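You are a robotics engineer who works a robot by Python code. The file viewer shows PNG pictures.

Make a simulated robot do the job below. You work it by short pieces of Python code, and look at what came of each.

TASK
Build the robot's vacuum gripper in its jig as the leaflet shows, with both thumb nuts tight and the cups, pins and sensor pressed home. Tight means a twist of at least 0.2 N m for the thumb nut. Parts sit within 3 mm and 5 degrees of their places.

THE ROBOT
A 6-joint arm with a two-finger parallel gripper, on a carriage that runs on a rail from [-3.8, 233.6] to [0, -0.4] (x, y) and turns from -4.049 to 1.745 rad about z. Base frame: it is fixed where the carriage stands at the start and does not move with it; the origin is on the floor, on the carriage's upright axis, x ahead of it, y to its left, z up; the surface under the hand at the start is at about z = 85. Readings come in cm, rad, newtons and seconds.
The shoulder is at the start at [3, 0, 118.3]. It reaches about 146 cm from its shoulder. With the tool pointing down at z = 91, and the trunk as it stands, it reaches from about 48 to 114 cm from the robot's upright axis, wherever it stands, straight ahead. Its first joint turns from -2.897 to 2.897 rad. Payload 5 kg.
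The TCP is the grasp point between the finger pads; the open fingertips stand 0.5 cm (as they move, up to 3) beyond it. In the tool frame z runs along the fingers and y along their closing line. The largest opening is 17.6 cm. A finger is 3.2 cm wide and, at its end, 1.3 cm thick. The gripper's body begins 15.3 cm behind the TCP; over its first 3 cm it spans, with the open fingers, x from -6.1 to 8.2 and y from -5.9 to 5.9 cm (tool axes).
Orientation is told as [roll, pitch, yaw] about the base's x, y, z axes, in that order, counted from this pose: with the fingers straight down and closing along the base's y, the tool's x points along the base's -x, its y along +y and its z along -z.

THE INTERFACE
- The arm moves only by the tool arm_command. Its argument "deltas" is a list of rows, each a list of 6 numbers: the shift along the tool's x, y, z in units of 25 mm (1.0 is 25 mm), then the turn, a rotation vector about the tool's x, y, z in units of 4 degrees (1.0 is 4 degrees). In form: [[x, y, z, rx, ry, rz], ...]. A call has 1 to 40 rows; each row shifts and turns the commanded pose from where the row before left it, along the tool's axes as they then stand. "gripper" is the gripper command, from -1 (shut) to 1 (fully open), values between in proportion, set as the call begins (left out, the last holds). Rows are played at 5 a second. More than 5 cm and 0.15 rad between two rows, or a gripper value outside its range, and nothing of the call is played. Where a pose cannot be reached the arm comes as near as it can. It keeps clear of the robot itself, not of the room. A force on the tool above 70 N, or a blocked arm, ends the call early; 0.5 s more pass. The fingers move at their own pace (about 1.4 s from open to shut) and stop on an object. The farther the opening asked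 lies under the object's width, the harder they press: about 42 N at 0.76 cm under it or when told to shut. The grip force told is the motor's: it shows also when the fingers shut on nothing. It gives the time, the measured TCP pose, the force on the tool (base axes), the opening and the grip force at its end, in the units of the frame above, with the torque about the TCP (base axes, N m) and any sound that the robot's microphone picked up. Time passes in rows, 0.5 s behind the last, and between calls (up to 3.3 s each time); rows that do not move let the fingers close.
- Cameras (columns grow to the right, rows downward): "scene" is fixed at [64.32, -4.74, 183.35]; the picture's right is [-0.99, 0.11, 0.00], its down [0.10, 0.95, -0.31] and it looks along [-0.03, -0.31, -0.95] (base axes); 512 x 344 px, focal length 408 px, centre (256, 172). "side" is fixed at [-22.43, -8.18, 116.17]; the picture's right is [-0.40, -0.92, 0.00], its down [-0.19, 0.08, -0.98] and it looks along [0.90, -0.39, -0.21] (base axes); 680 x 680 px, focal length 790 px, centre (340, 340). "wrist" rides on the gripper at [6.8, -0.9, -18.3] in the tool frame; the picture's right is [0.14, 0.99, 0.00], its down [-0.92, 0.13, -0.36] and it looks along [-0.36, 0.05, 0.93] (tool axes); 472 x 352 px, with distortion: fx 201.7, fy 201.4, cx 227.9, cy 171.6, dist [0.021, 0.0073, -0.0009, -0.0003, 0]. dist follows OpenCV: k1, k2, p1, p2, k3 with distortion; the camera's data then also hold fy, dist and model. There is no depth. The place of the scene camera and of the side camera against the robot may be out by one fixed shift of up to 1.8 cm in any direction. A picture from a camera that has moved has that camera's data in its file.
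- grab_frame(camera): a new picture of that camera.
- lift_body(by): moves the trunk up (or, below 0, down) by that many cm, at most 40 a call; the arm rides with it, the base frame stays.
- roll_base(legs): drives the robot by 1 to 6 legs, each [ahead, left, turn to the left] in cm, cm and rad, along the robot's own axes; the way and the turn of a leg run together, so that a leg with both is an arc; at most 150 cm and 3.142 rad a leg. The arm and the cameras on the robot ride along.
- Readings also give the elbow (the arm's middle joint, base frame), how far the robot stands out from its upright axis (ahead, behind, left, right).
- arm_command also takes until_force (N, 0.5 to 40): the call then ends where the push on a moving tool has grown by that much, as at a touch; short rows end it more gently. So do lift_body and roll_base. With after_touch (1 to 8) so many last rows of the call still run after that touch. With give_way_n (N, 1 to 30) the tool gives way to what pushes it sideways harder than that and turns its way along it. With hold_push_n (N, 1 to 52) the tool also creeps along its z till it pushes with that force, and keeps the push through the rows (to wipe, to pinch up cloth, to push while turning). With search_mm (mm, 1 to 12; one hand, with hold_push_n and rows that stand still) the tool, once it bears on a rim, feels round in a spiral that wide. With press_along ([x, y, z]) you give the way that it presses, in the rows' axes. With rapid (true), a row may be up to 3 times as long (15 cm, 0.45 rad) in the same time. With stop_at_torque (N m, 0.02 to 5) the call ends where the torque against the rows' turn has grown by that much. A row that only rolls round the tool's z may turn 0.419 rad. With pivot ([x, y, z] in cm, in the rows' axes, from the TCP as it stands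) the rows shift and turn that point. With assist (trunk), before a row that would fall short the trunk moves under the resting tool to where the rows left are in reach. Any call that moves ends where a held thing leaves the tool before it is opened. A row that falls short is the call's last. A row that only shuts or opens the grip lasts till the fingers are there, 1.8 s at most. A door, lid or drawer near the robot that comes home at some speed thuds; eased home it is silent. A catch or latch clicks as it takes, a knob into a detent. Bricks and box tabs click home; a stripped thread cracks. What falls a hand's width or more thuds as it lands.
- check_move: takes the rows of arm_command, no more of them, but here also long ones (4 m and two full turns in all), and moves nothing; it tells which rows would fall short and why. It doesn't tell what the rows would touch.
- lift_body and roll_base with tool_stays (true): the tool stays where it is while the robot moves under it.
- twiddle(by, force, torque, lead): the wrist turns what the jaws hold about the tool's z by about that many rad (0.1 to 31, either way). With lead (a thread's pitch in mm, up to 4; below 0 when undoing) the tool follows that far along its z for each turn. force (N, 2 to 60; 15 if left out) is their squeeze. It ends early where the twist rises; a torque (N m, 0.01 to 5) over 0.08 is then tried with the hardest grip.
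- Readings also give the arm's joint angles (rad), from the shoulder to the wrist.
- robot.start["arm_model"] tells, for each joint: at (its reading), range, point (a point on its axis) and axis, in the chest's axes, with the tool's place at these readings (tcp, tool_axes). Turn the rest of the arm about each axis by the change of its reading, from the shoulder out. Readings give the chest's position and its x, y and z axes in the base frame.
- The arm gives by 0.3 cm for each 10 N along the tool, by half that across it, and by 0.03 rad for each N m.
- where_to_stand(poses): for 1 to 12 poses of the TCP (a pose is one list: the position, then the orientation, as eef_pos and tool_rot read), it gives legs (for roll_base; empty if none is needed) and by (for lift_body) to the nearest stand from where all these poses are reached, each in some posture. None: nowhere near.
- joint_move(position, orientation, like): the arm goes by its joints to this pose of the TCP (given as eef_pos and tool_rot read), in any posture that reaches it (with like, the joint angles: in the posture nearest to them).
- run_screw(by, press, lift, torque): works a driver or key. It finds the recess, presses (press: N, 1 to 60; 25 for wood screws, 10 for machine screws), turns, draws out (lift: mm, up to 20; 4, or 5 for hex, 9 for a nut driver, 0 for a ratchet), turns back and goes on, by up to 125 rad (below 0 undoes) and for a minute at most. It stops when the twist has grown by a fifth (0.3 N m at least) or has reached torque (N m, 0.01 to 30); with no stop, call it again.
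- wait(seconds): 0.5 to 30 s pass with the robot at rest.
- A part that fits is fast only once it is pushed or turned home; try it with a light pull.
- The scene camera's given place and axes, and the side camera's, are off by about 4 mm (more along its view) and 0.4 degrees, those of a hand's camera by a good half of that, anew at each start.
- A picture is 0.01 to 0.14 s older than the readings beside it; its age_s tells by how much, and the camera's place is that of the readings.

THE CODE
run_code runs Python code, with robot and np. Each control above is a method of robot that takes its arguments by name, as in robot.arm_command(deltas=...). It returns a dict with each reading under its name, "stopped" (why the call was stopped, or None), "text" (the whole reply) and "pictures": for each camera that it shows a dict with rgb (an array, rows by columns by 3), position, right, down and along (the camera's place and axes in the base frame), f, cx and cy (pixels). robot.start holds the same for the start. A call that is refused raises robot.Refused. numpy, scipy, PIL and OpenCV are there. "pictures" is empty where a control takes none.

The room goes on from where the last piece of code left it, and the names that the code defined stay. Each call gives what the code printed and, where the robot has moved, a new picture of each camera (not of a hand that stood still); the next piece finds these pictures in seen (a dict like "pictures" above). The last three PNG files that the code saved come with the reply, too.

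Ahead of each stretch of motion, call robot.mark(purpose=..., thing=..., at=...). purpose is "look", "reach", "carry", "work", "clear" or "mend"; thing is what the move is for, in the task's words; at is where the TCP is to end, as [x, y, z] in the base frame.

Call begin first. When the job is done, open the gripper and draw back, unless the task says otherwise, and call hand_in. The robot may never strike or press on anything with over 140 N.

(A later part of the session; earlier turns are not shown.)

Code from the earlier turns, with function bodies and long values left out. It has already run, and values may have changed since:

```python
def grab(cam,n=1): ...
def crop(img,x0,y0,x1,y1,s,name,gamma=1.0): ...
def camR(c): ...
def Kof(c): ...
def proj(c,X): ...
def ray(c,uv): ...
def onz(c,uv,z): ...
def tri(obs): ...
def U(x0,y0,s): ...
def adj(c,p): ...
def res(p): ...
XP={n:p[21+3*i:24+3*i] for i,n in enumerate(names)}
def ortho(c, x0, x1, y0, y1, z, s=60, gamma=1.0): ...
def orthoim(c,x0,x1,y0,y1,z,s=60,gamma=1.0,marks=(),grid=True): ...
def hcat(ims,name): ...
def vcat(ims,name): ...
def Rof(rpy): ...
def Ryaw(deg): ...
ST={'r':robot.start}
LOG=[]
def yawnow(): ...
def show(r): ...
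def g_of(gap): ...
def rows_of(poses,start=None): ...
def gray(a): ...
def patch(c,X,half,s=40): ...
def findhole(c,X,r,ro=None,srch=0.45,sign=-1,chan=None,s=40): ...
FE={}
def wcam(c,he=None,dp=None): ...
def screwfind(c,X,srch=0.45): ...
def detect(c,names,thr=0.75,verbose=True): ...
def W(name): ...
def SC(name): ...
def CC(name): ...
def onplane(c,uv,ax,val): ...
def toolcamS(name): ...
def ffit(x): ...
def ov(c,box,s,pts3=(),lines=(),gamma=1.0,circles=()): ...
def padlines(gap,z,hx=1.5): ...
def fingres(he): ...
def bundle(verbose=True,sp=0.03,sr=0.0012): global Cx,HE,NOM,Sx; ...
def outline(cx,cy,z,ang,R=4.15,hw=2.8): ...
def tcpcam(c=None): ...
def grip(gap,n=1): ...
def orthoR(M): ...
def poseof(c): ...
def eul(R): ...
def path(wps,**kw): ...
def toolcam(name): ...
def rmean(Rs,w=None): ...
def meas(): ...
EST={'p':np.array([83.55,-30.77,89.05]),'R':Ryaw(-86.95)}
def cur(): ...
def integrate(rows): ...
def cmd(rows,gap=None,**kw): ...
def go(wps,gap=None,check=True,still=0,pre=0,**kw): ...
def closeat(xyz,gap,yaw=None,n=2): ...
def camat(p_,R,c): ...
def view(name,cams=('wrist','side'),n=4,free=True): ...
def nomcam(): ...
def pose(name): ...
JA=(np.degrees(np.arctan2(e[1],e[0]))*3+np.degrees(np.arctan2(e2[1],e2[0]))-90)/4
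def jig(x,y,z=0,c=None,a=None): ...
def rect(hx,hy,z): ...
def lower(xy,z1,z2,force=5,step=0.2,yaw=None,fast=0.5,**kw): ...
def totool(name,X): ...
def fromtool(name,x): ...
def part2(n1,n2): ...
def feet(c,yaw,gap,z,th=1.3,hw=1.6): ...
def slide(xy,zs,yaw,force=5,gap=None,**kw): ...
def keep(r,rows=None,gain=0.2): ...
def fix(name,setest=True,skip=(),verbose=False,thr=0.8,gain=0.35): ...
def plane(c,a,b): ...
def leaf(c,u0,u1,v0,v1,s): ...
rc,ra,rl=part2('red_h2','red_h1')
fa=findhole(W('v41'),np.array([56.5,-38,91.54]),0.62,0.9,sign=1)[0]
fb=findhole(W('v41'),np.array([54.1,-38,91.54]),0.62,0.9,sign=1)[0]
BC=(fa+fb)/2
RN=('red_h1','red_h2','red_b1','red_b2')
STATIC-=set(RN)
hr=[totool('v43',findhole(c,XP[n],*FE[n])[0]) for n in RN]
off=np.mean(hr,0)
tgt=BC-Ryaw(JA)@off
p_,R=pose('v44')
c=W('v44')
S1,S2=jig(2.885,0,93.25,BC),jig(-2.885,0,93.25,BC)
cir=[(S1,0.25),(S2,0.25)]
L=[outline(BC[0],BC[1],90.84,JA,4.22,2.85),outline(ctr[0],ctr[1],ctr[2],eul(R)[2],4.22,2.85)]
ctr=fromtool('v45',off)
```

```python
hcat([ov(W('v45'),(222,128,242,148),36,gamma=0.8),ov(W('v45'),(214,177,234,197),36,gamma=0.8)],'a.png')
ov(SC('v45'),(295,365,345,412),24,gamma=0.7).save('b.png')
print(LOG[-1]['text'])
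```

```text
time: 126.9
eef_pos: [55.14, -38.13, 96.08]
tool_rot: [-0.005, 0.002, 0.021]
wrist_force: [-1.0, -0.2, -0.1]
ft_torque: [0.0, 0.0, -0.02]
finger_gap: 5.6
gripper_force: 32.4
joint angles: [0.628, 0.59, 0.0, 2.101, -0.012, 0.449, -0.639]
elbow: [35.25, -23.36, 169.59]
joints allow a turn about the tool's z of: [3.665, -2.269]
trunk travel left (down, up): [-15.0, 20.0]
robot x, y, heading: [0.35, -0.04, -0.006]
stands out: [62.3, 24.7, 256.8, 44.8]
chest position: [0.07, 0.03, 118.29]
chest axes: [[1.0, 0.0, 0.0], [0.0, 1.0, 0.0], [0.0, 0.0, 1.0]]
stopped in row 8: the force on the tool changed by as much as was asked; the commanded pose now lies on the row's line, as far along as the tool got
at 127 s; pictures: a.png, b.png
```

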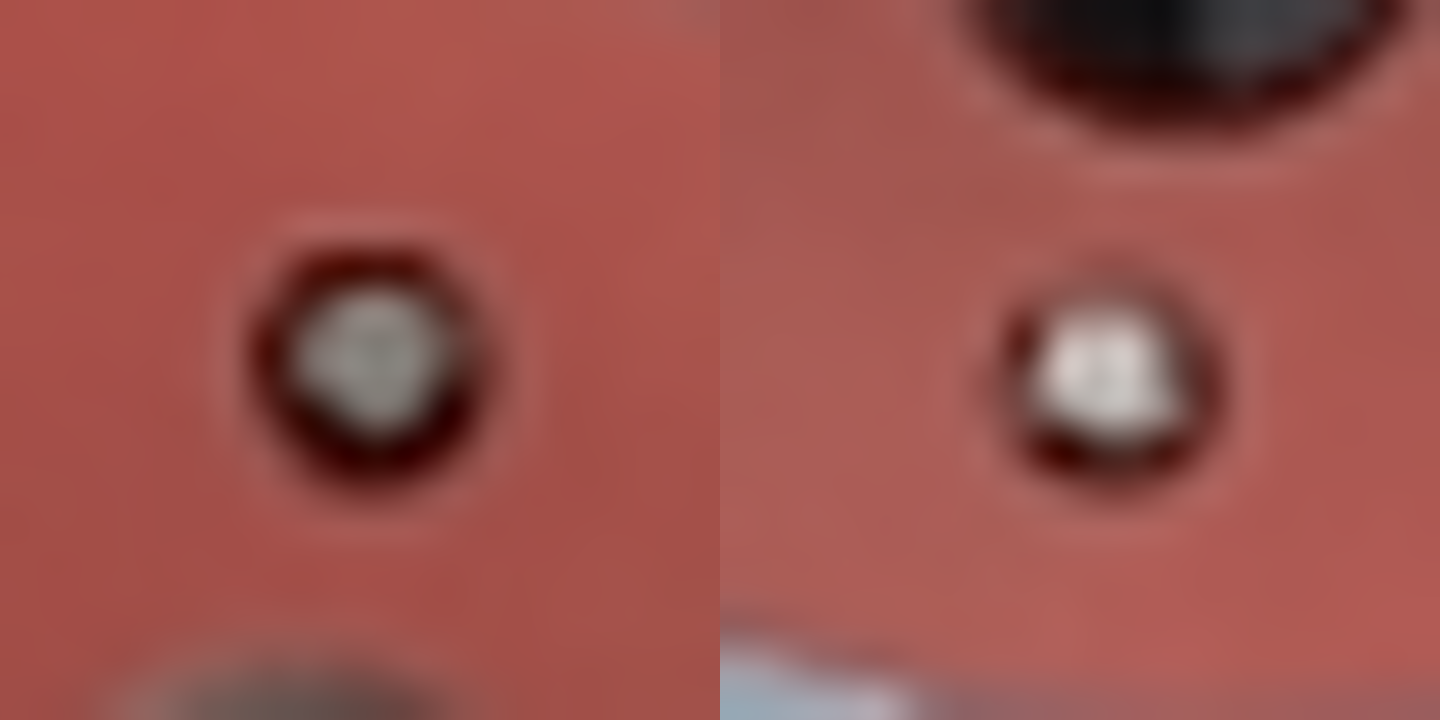

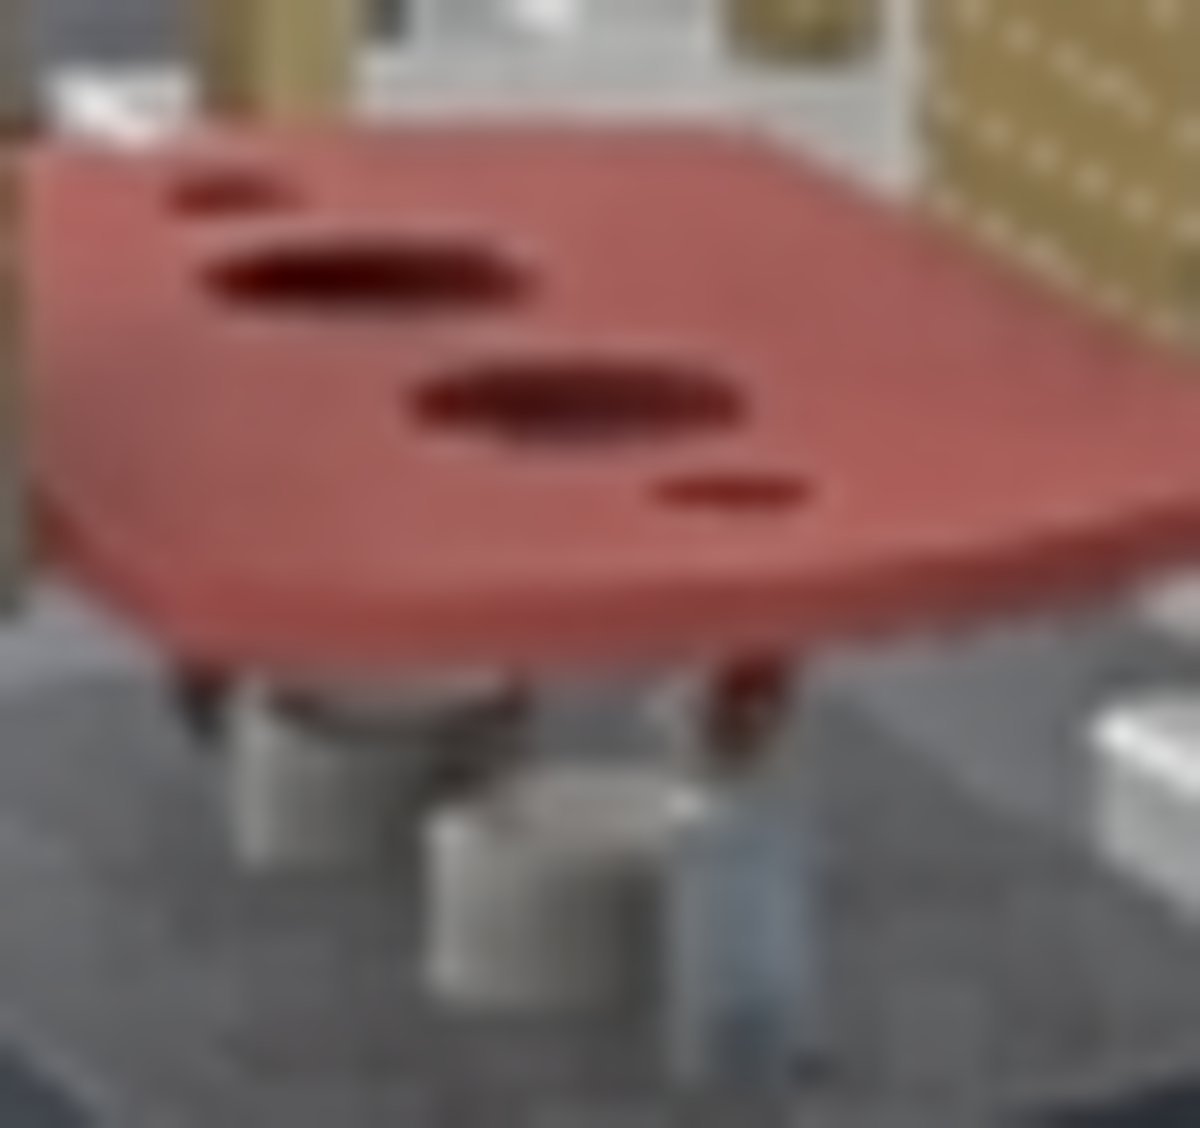

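```python
EST['p'][:2]=(EST['p'][:2]+pose('v45')[0][:2])/2
r=slide([55.115,-37.99],[(96.06,0.1),(95.6,0.12),(94.8,0.27),(93.5,0.16)],0.7,force=9)
v=view('v46',free=False); fix('v46',setest=False)
ctr=fromtool('v46',off); print(ctr)
hcat([ov(W('v46'),(170,100,290,210),6,gamma=0.8),ov(SC('v46'),(265,360,375,460),8,lines=[outline(BC[0],BC[1],91.13,JA,4.22,2.85)],gamma=0.8)],'a.png')
```

```text
t=131.0 est=[55.12, -37.99, 93.88] [0.0, 0.0, 0.7] meas=[55.17, -38.04, 93.88] [-0.38, 0.11, 0.68] F=[-0.5, 0.4, -0.4] T=[0.02, 0.0, 0.03] gap=5.6 gf=33.1 stopped=stopped in row 17: the force on the tool changed by as much as was ask
fix v46 8 features; tcp [ 55.17 -38.    93.92] [-0.35  0.07  0.7 ] est was [ 55.12 -37.99  93.88]
[ 55.3189238  -38.00686276  91.189806  ]
at 131 s; pictures: scene, wrist, side, a.png
```

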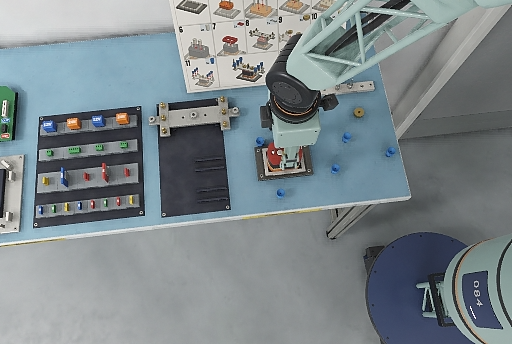

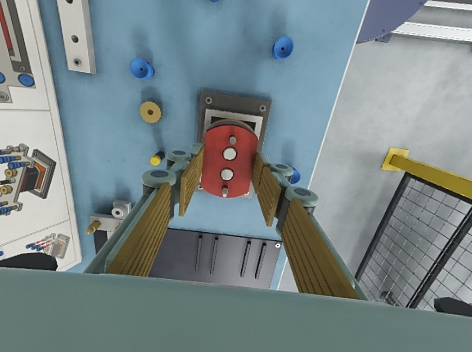

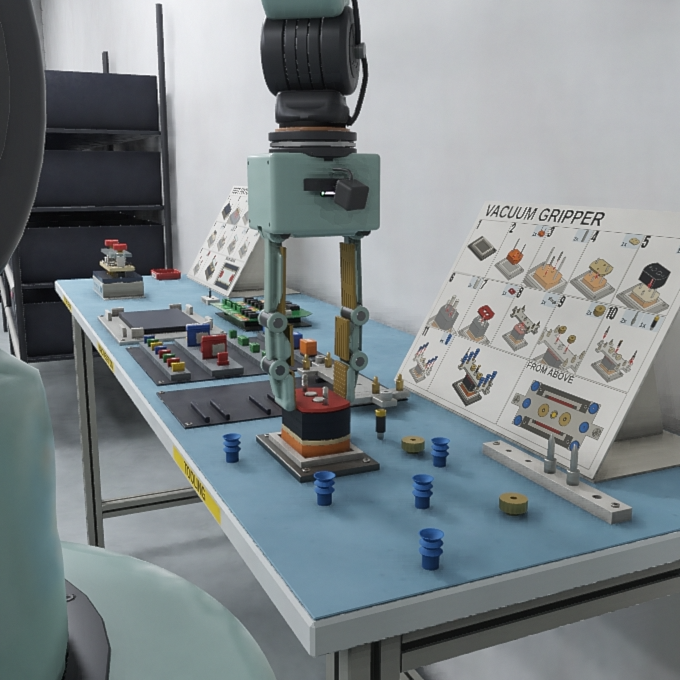

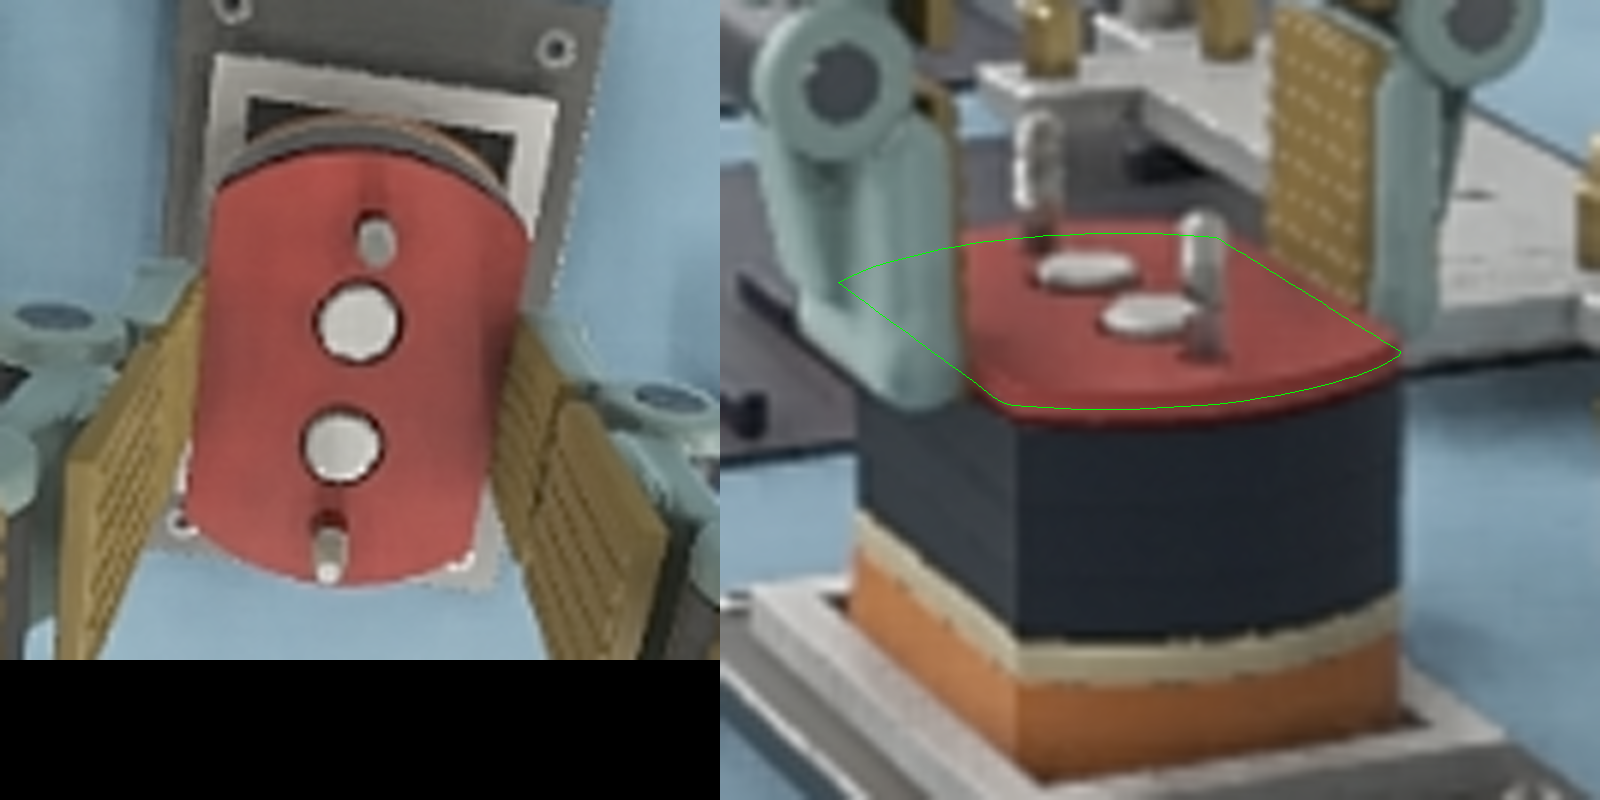

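```python
EST['p']=(pose('v46')[0]+EST['p'])/2
p_,R=cur()
fc,fa_,fl=part2('fr_h2','fr_h1'); print(fc,fa_,fl,part2('fr_p2','fr_p1'),XP['fr_c'])
orthoim(W('v42'),63,91,-58,-46,86.68,50).save('b.png')
robot.mark(purpose='clear',thing='red plate',at=[p_[0],p_[1],97.2])
r=go([(p_[0],p_[1],97.2,0.8)],gap=6.3,pre=1,v=14)
v=view('v47'); fix('v47')
hcat([ov(W('v47'),(185,100,275,200),8,gamma=0.8),ov(SC('v47'),(265,360,375,460),8,lines=[outline(BC[0],BC[1],91.13,JA,4.22,2.85)],gamma=0.8)],'a.png')
```

```text
[ 76.90247142 -52.07152955  86.64190834] 0.9979606739827762 5.782708860166034 (array([ 76.89523154, -52.05816766,  87.65263512]), np.float64(0.9445423639896285), np.float64(21.52737026790604)) [ 76.94610268 -52.04417303  87.64222294]
t=132.7 est=[55.16, -37.98, 97.2] [-0.07, 0.01, 0.77] meas=[55.23, -37.9, 97.18] [-0.35, 0.03, 0.67] F=[0.1, -0.2, -0.5] T=[0.02, 0.03, -0.03] gap=6.35 gf=0.0 stopped=None
fix v47 9 features; tcp [ 55.22 -37.98  97.21] [-0.25  0.01  0.72] est was [ 55.16 -37.98  97.2 ]
at 133 s; pictures: scene, wrist, side, b.png, a.png
```

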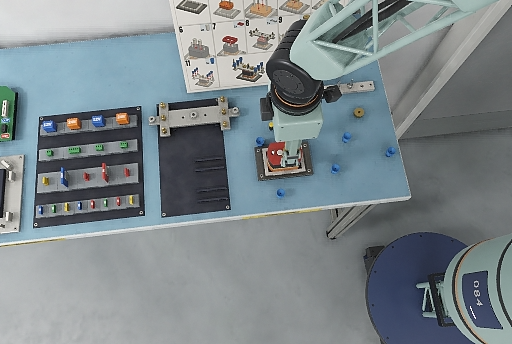

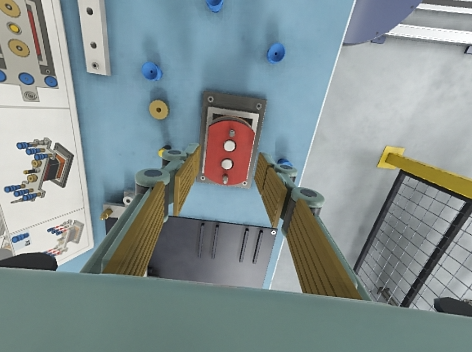

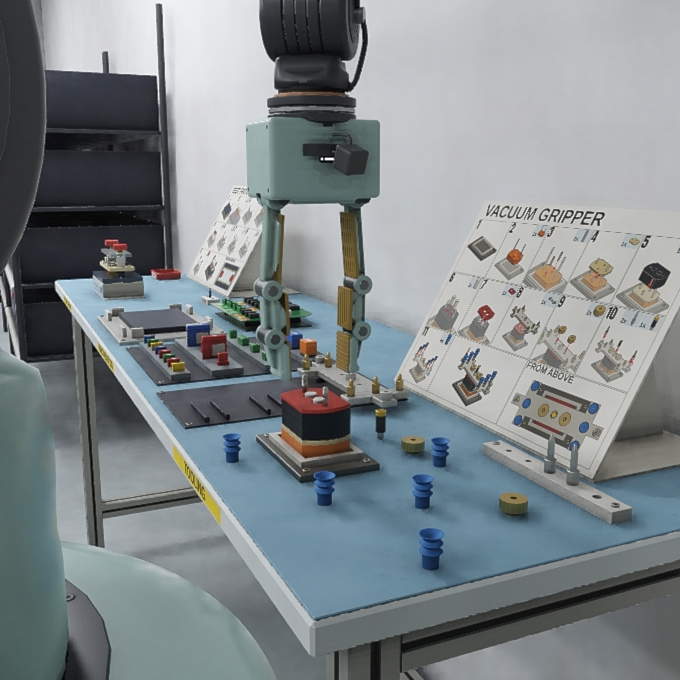

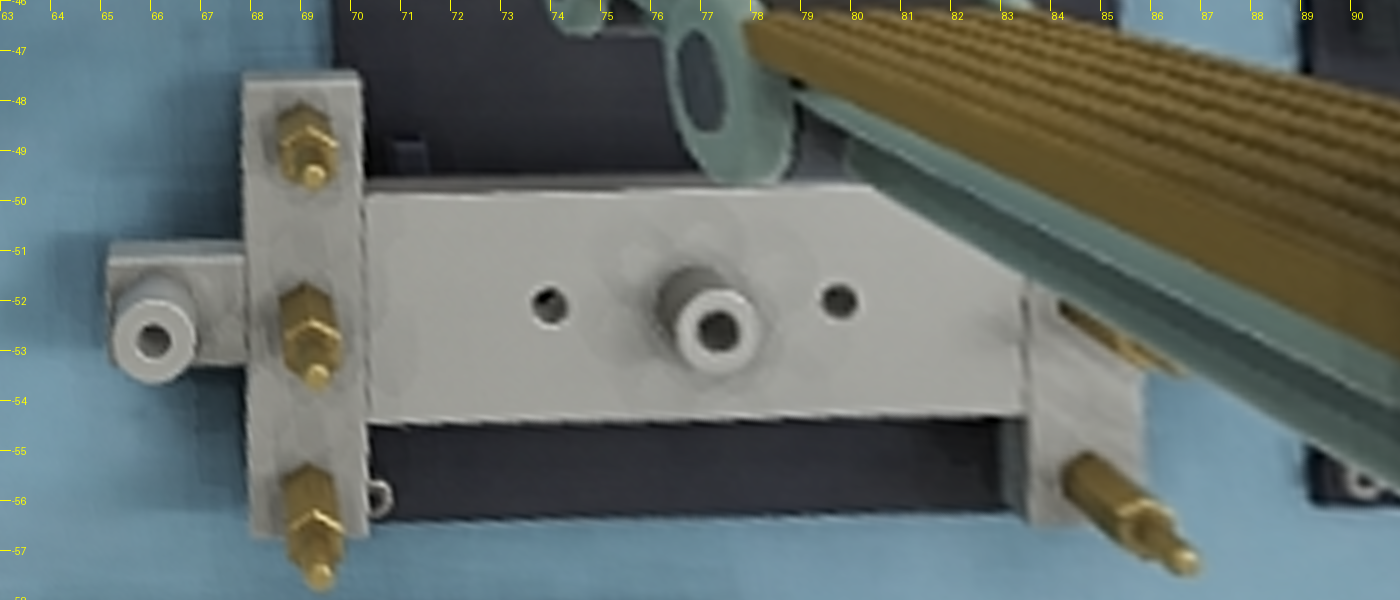

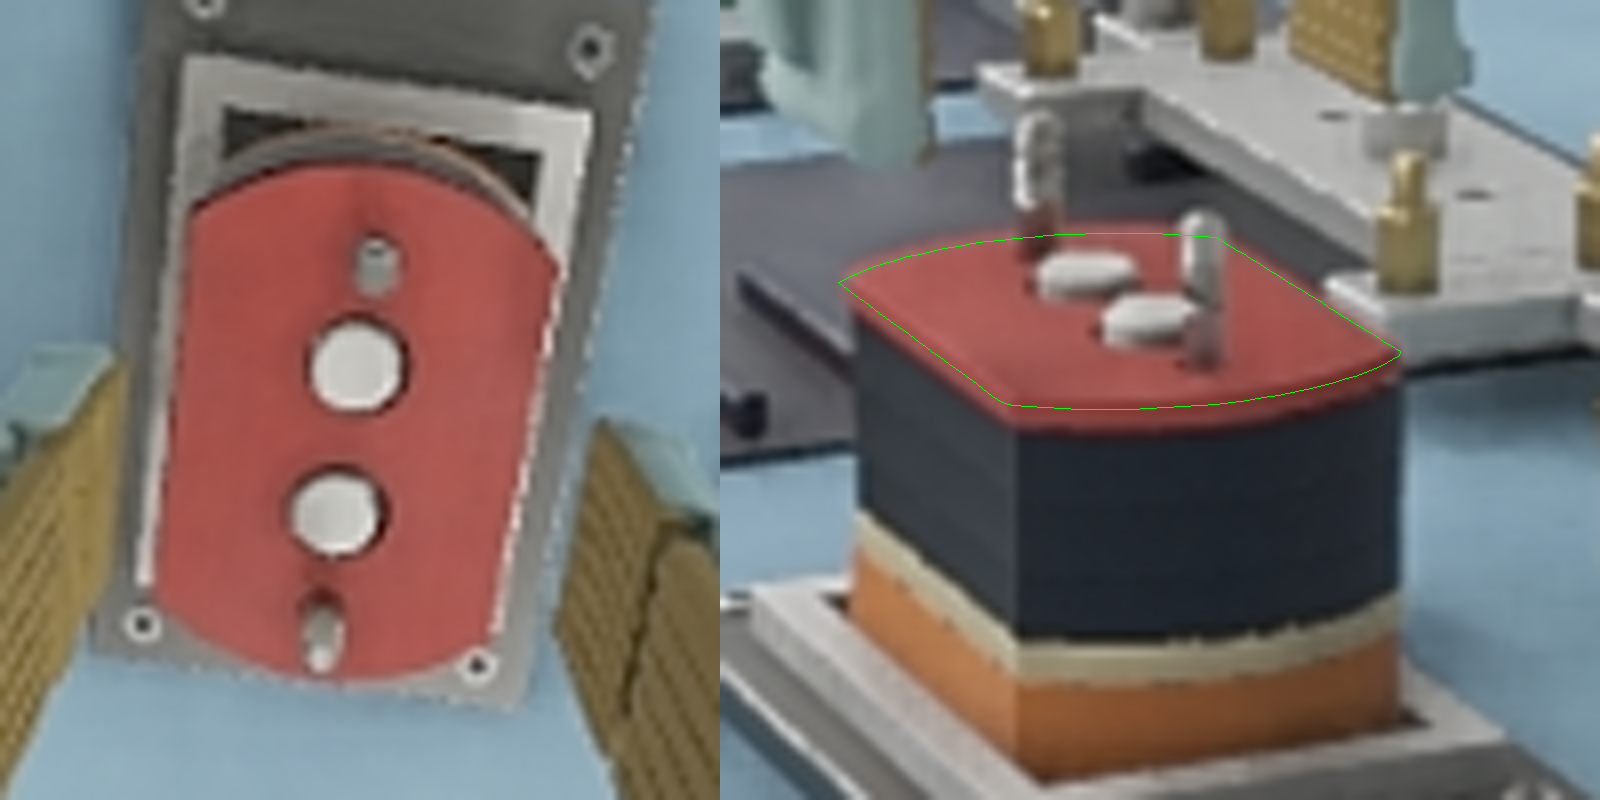

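```python
fa=findhole(W('v47'),np.array([56.45,-38,91.54]),0.62,0.9,sign=1)[0]; fb=findhole(W('v47'),np.array([54.05,-38,91.54]),0.62,0.9,sign=1)[0]; BC=(fa+fb)/2; print(fa,fb,BC)
robot.mark(purpose='reach',thing='grey frame with the six fittings',at=[fc[0],fc[1],89.15])
r=go([(fc[0],fc[1],97.2,0.95),(fc[0],fc[1],90.6,0.95)],gap=5.4,v=18,blend=3.5)
v=view('v48',('wrist','side')); fix('v48',verbose=True)
fc,fa_,fl=part2('fr_h2','fr_h1'); print(fc,fa_,fl,part2('fr_p2','fr_p1'),XP['fr_c'])
p_,R=pose('v48')
L=feet(p_,eul(R)[2],5.4,fc[2])
ov(W('v48'),(150,40,310,250),6,lines=L).save('a.png')
ov(SC('v48'),(285,330,425,425),10,lines=L).save('b.png')
```

```text
[ 56.43589622 -38.0117317   91.54      ] [ 54.06283893 -38.06437192  91.54      ] [ 55.24936757 -38.03805181  91.54      ]
t=135.4 est=[76.89, -52.08, 90.61] [-0.02, -0.0, 1.0] meas=[76.86, -52.1, 90.65] [-0.12, -0.01, 1.18] F=[0.6, 0.3, -0.7] T=[0.0, 0.04, -0.03] gap=5.44 gf=0.1 stopped=None
rms 0.54 fing 1.04 HE [-1.144e-01 -1.168e-01 -7.980e-02  1.300e-03  1.000e-04 -1.200e-03] +- [0.0195 0.0192 0.0407 0.0006 0.0006 0.0007]
DP {'v47': [0.0256, -0.0234, 0.0175, -0.0006, -0.0001, -0.0001], 'v48': [-0.0323, 0.052, 0.0192, -0.0008, -0.0008, 0.0015]}
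fix v48 8 features; tcp [ 76.86 -52.04  90.65] [-0.12 -0.05  1.18] est was [ 76.89 -52.08  90.61]
[ 76.90131446 -52.07785787  86.63479504] 0.916116239956711 5.787893795553435 (array([ 76.90277286, -52.07378741,  87.63638583]), np.float64(0.8912622832432129), np.float64(21.535212844099597)) [ 76.94795419 -52.05114068  87.6343101 ]
at 135 s; pictures: scene, wrist, side, a.png, b.png
```

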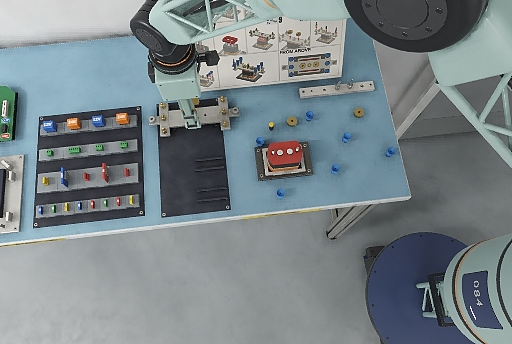

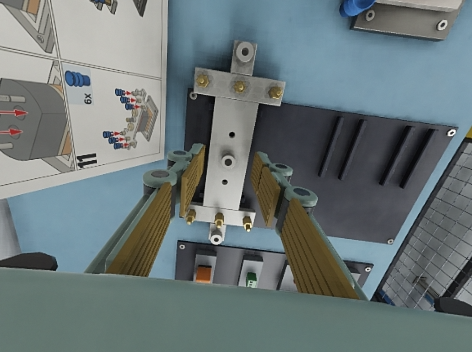

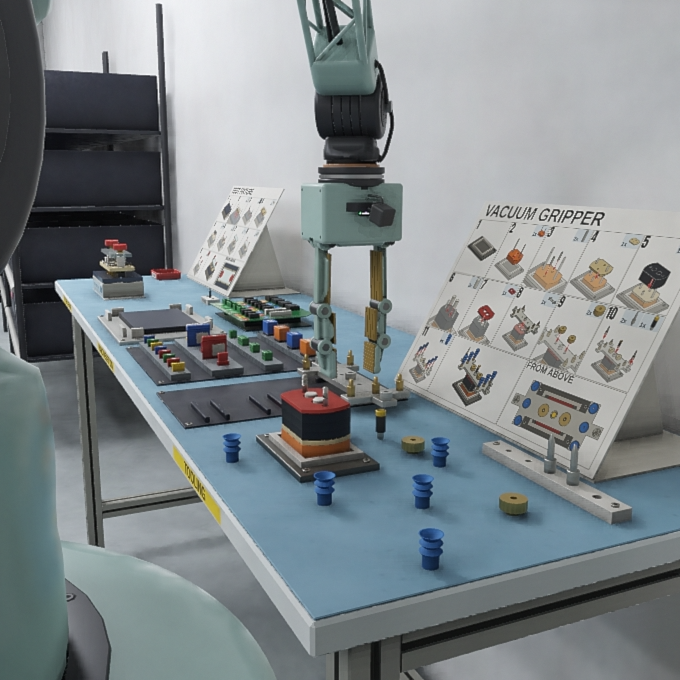

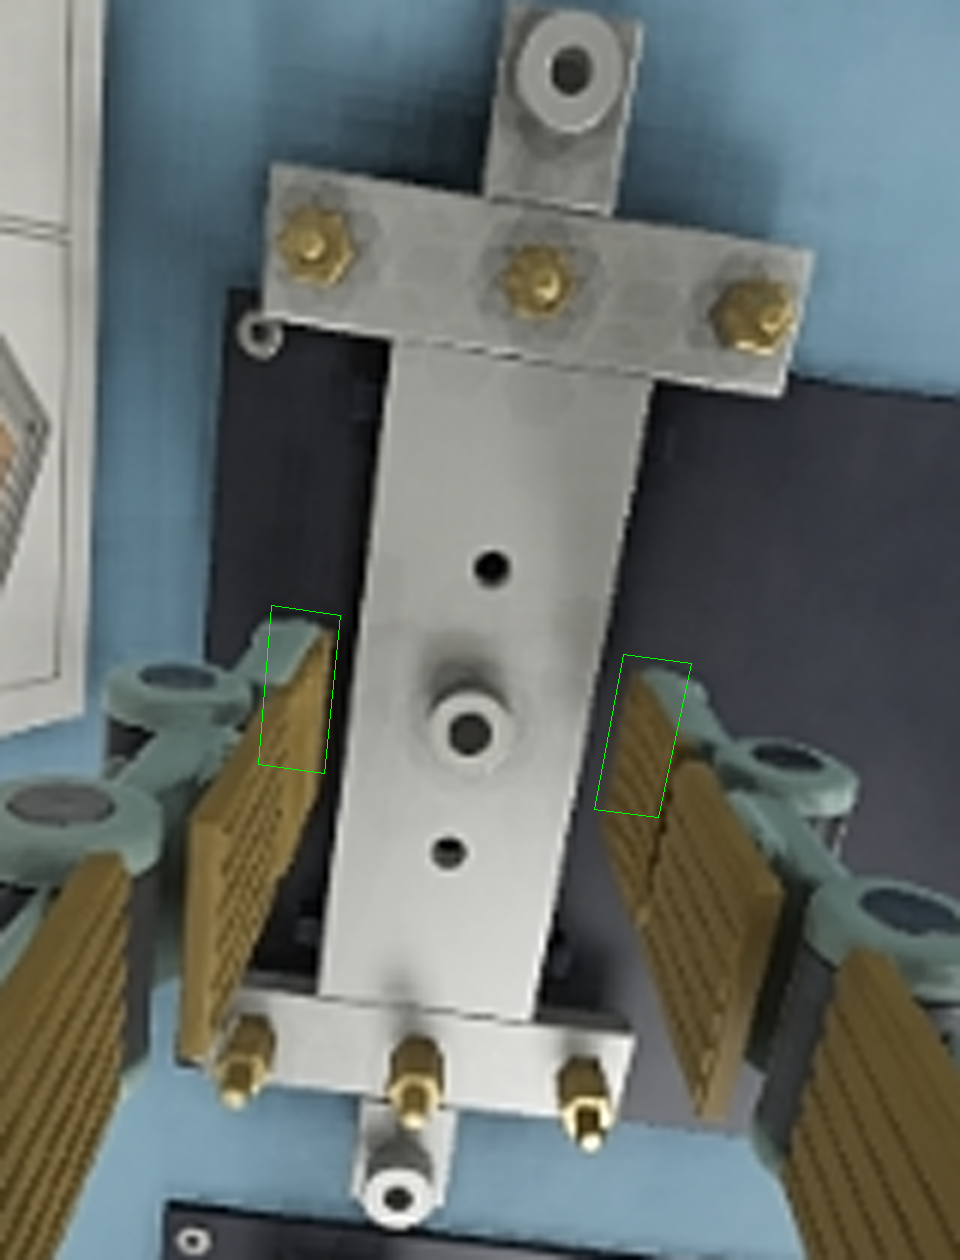

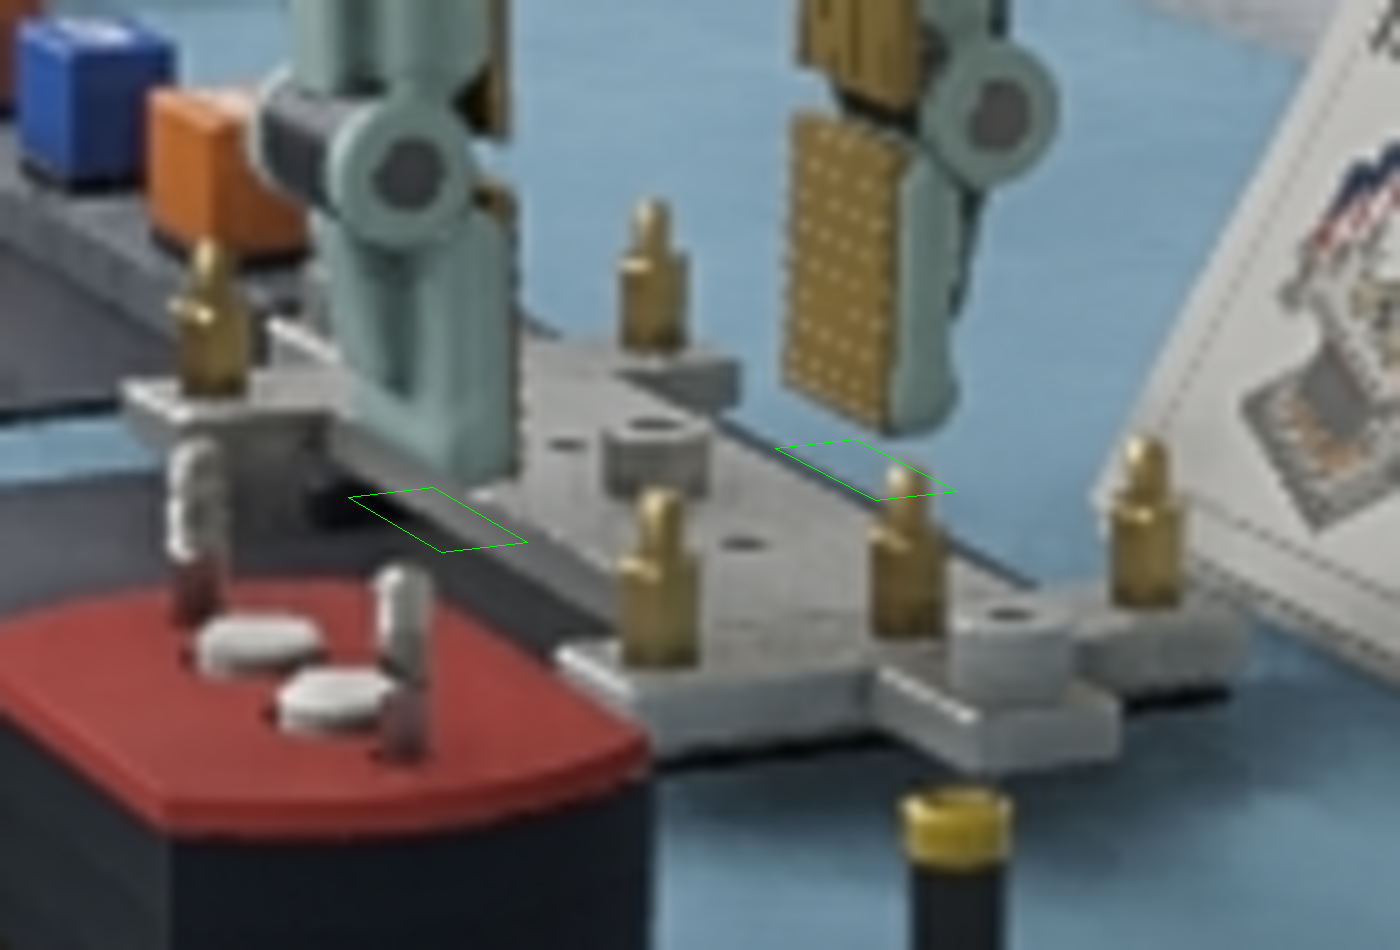

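```python
r=go([(fc[0],fc[1],89.12,0.9)],v=6)
r=closeat([fc[0],fc[1],None],3.75,n=2)
v=view('v49'); FN=('fr_h1','fr_h2','fr_c','fr_p1','fr_p2'); STATIC-=set(FN)
fix('v49')
c=W('v49')
hf=[totool('v49',findhole(c,XP[n],*FE[n])[0]) for n in FN]; print(np.round(hf,2))
assert ST['r']['finger_gap']>4.2
off=np.mean(hf[:2],0); p_,R=cur(); BC=np.array([55.25,-38.01,91.15]); tgt=BC-Ryaw(0.75)@off
robot.mark(purpose='carry',thing='grey frame onto the studs',at=[tgt[0],tgt[1],94.3])
r=go([(p_[0],p_[1],98.4,0.9),(tgt[0],tgt[1],98.4,0.75),(tgt[0],tgt[1],96.95,0.75)],v=15,blend=3.0,w=38)
v=view('v50'); fix('v50')
p_,R=pose('v50'); c=W('v50')
hw=[findhole(c,fromtool('v50',x),*FE[n]) for x,n in zip(hf,FN)]; print([(None if h[0] is None else totool('v50',h[0]).round(2),round(h[2],2)) for h in hw])
S1,S2=jig(2.885,0,93.25,BC),jig(-2.885,0,93.25,BC)
cir=[(S1,0.25),(S2,0.25)]
ctr=fromtool('v50',off); print(ctr)
L=[outline(BC[0],BC[1],91.15,JA,4.22,2.85)]
ov(W('v50'),(170,90,290,210),8,circles=cir,lines=L,gamma=0.8).save('a.png')
ov(SC('v50'),(255,345,385,440),9,circles=cir+[(fromtool('v50',x),0.3) for x in hf],lines=L,gamma=0.8).save('b.png')
```

```text
t=136.6 est=[76.91, -52.04, 89.13] [-0.04, -0.03, 0.96] meas=[76.92, -51.89, 89.16] [-0.19, -0.15, 1.19] F=[-0.7, -0.9, -0.4] T=[0.01, -0.04, -0.02] gap=5.44 gf=0.0 stopped=None
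t=137.5 est=[76.89, -52.06, 89.13] [-0.06, -0.05, 1.01] meas=[76.84, -52.0, 89.15] [-0.14, -0.14, 1.2] F=[-1.4, -0.2, 0.1] T=[0.0, -0.11, 0.01] gap=4.6 gf=34.1 stopped=None
     {'mean force': [0.05, 0.32, 0.36]}
fix v49 2 features; tcp [ 76.76 -52.08  89.11] [-0.13 -0.09  1.22] est was [ 76.89 -52.06  89.13]
[[-2.910e+00 -1.000e-02  2.470e+00]
 [ 2.870e+00 -0.000e+00  2.480e+00]
 [ 1.000e-02 -5.000e-02  1.480e+00]
 [-1.080e+01 -4.000e-02  1.490e+00]
 [ 1.071e+01  3.000e-02  1.460e+00]]
t=141.0 est=[55.22, -38.01, 96.96] [0.02, -0.01, 0.74] meas=[55.16, -38.04, 96.98] [0.11, -0.04, 0.72] F=[0.2, 0.5, -2.1] T=[0.03, -0.03, -0.02] gap=4.6 gf=34.4 stopped=None
fix v50 3 features; tcp [ 55.16 -38.02  96.95] [ 0.08 -0.01  0.73] est was [ 55.22 -38.01  96.96]
[(array([-2.95, -0.  ,  2.47]), 0.87), (array([2.86, 0.01, 2.48]), 0.91), (array([ 0.02, -0.04,  1.48]), 0.59), (array([-10.8 ,  -0.04,   1.49]), 0.93), (array([10.71,  0.02,  1.46]), 0.91)]
[ 55.17732392 -38.02392506  94.48044552]
at 141 s; pictures: scene, wrist, side, a.png, b.png
```

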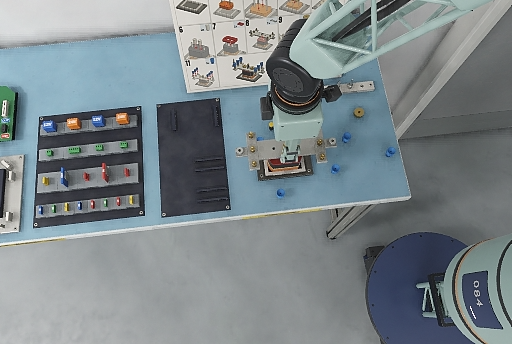

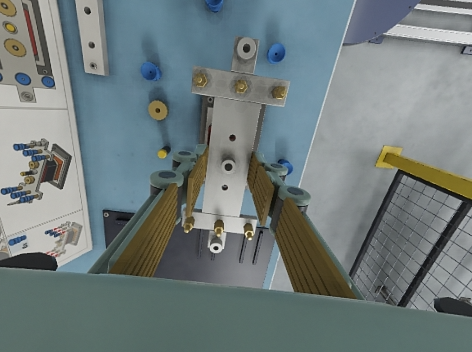

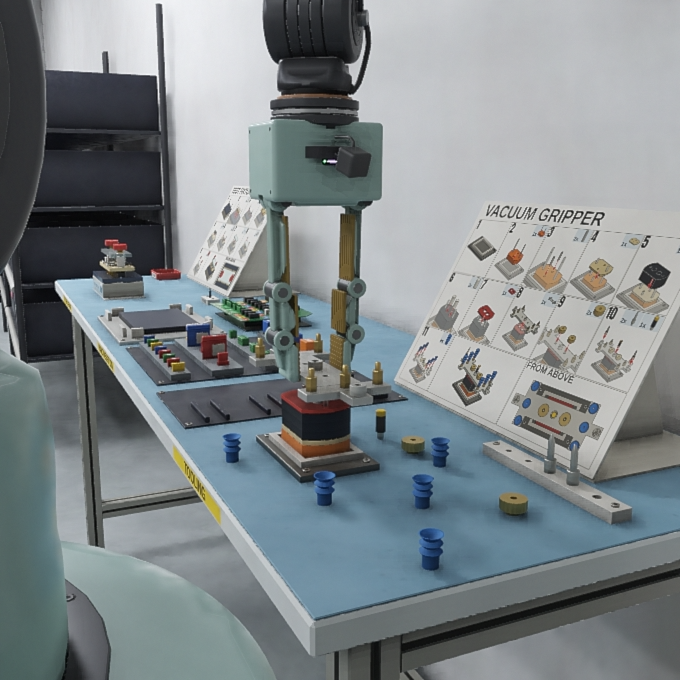

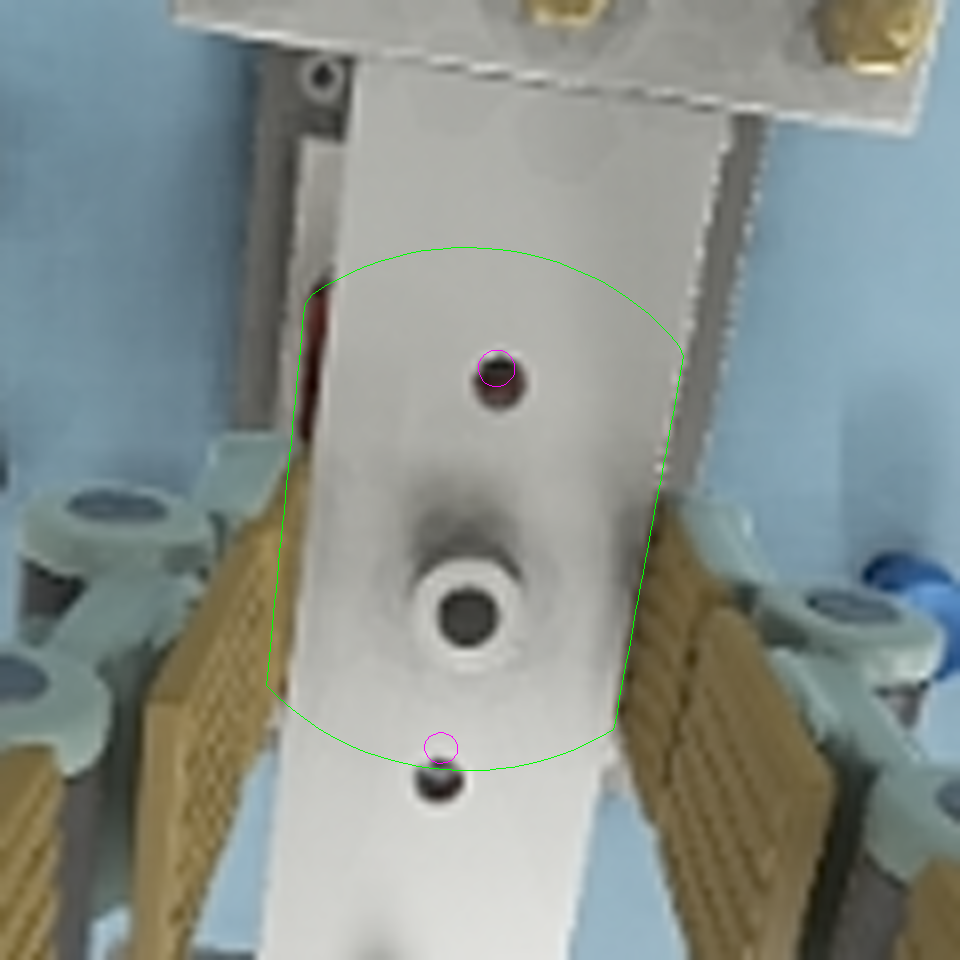

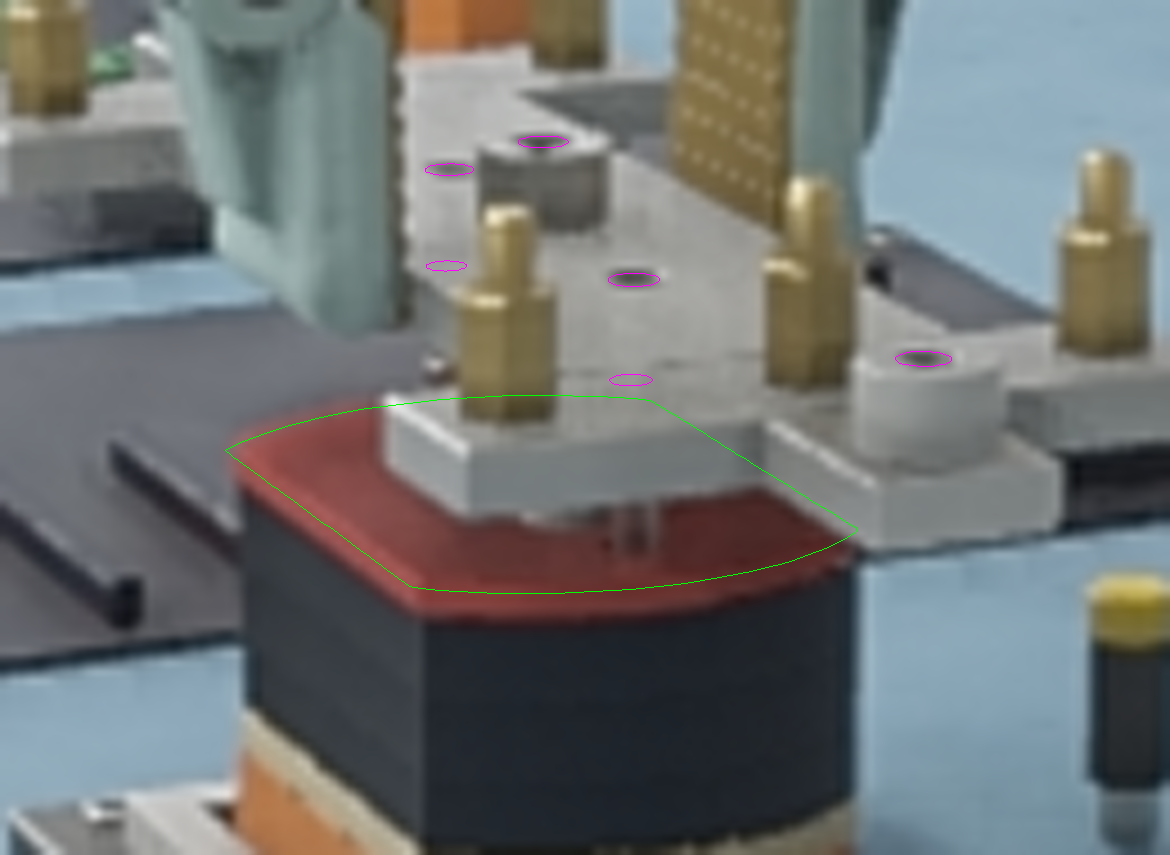

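```python
r=slide([55.235,-38.025],[(96.7,0.13),(95.9,0.13),(95.0,0.25),(93.95,0.15)],0.9,force=9)
v=view('v51',free=False); fix('v51',setest=False)
ctr=fromtool('v51',off); print(ctr)
hcat([ov(W('v51'),(170,90,290,210),6,gamma=0.8),ov(SC('v51'),(245,350,395,460),7,lines=[outline(BC[0],BC[1],91.15,JA,4.22,2.85)],gamma=0.8)],'a.png')
```

```text
t=144.4 est=[55.24, -38.02, 95.33] [0.0, 0.0, 0.9] meas=[55.28, -37.88, 95.33] [0.08, 0.1, 0.68] F=[-3.6, -0.4, -3.1] T=[-0.03, 0.12, -0.01] gap=4.6 gf=34.5 stopped=stopped in row 14: the force on the tool changed by as much as was ask
fix v51 3 features; tcp [ 55.3  -37.92  95.3 ] [0.07 0.08 0.69] est was [ 55.24 -38.02  95.33]
[ 55.31491415 -37.92299228  92.823268  ]
at 144 s; pictures: scene, wrist, side, a.png
```

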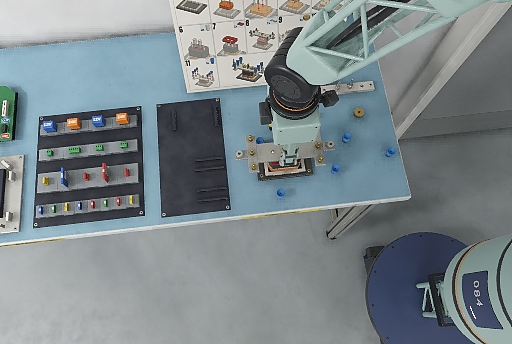

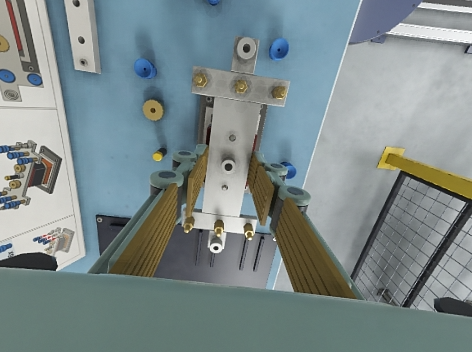

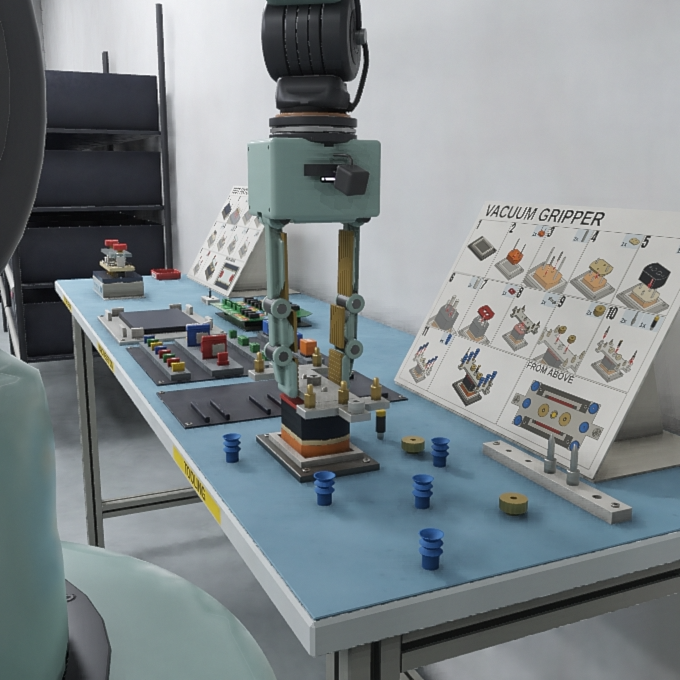

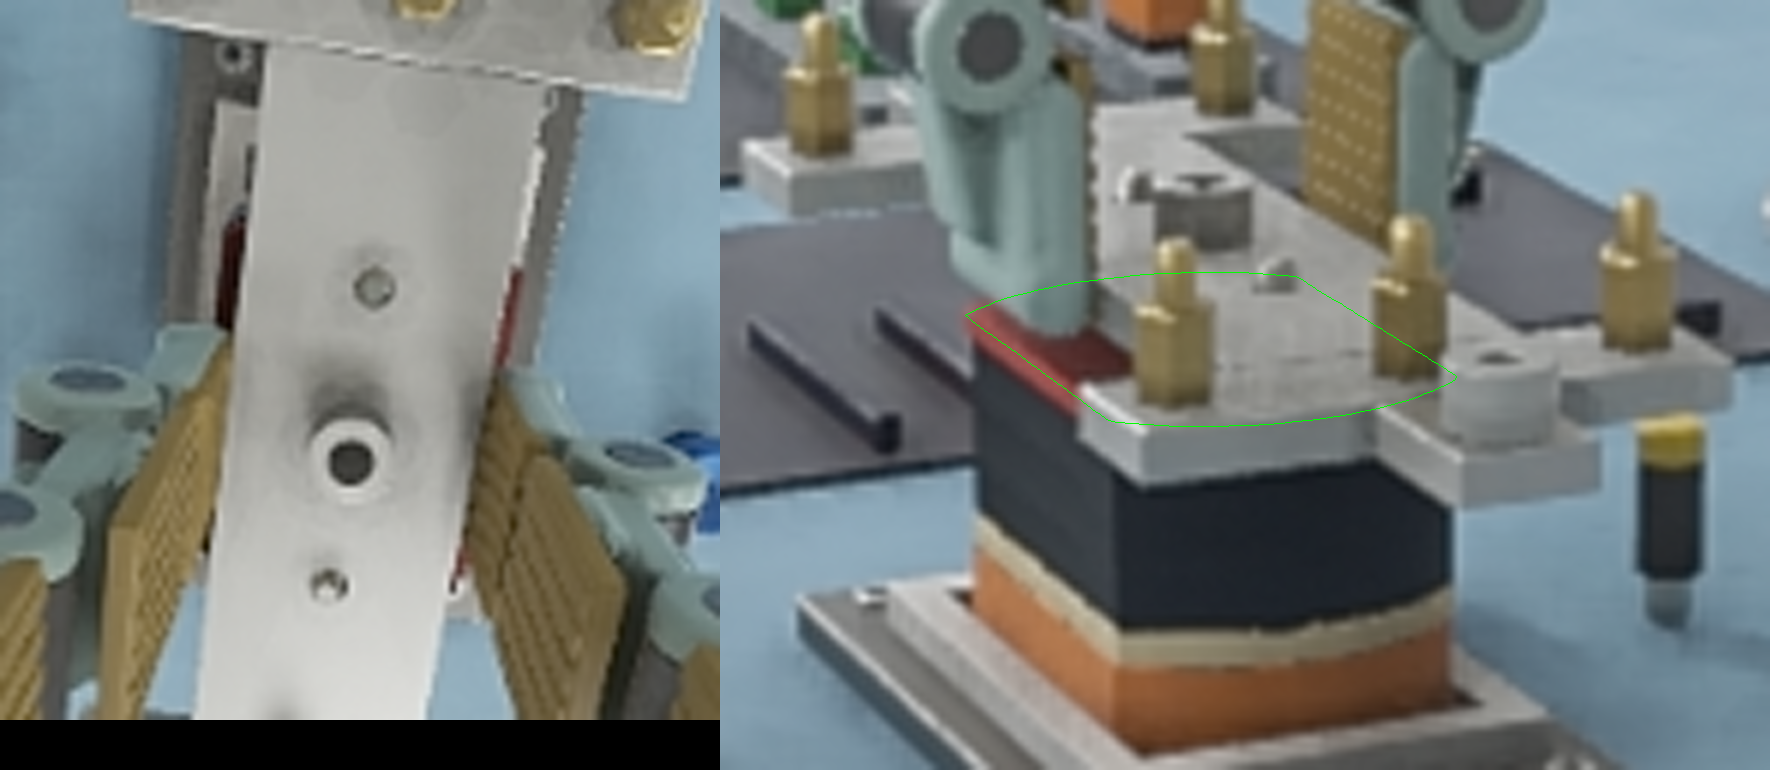

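```python
r=slide([55.165,-38.025],[(95.36,0.1),(94.9,0.11),(93.95,0.15)],0.95,force=10)
v=view('v52',free=False); fix('v52',setest=False)
ctr=fromtool('v52',off); print(ctr)
hcat([ov(W('v52'),(170,90,290,210),6,gamma=0.8),ov(SC('v52'),(245,350,395,460),7,lines=[outline(BC[0],BC[1],91.15,JA,4.22,2.85)],gamma=0.8)],'a.png')
```

```text
t=147.5 est=[55.16, -38.02, 94.47] [0.0, 0.0, 0.95] meas=[55.29, -38.03, 94.47] [0.02, -0.13, 0.72] F=[0.6, 0.2, -2.4] T=[-0.03, -0.04, 0.01] gap=4.6 gf=34.8 stopped=stopped in row 13: the force on the tool changed by as much as was ask
fix v52 3 features; tcp [ 55.25 -38.02  94.49] [ 0.01 -0.1   0.7 ] est was [ 55.16 -38.02  94.47]
[ 55.2702482  -38.02905614  92.0129288 ]
at 147 s; pictures: scene, wrist, side, a.png
```

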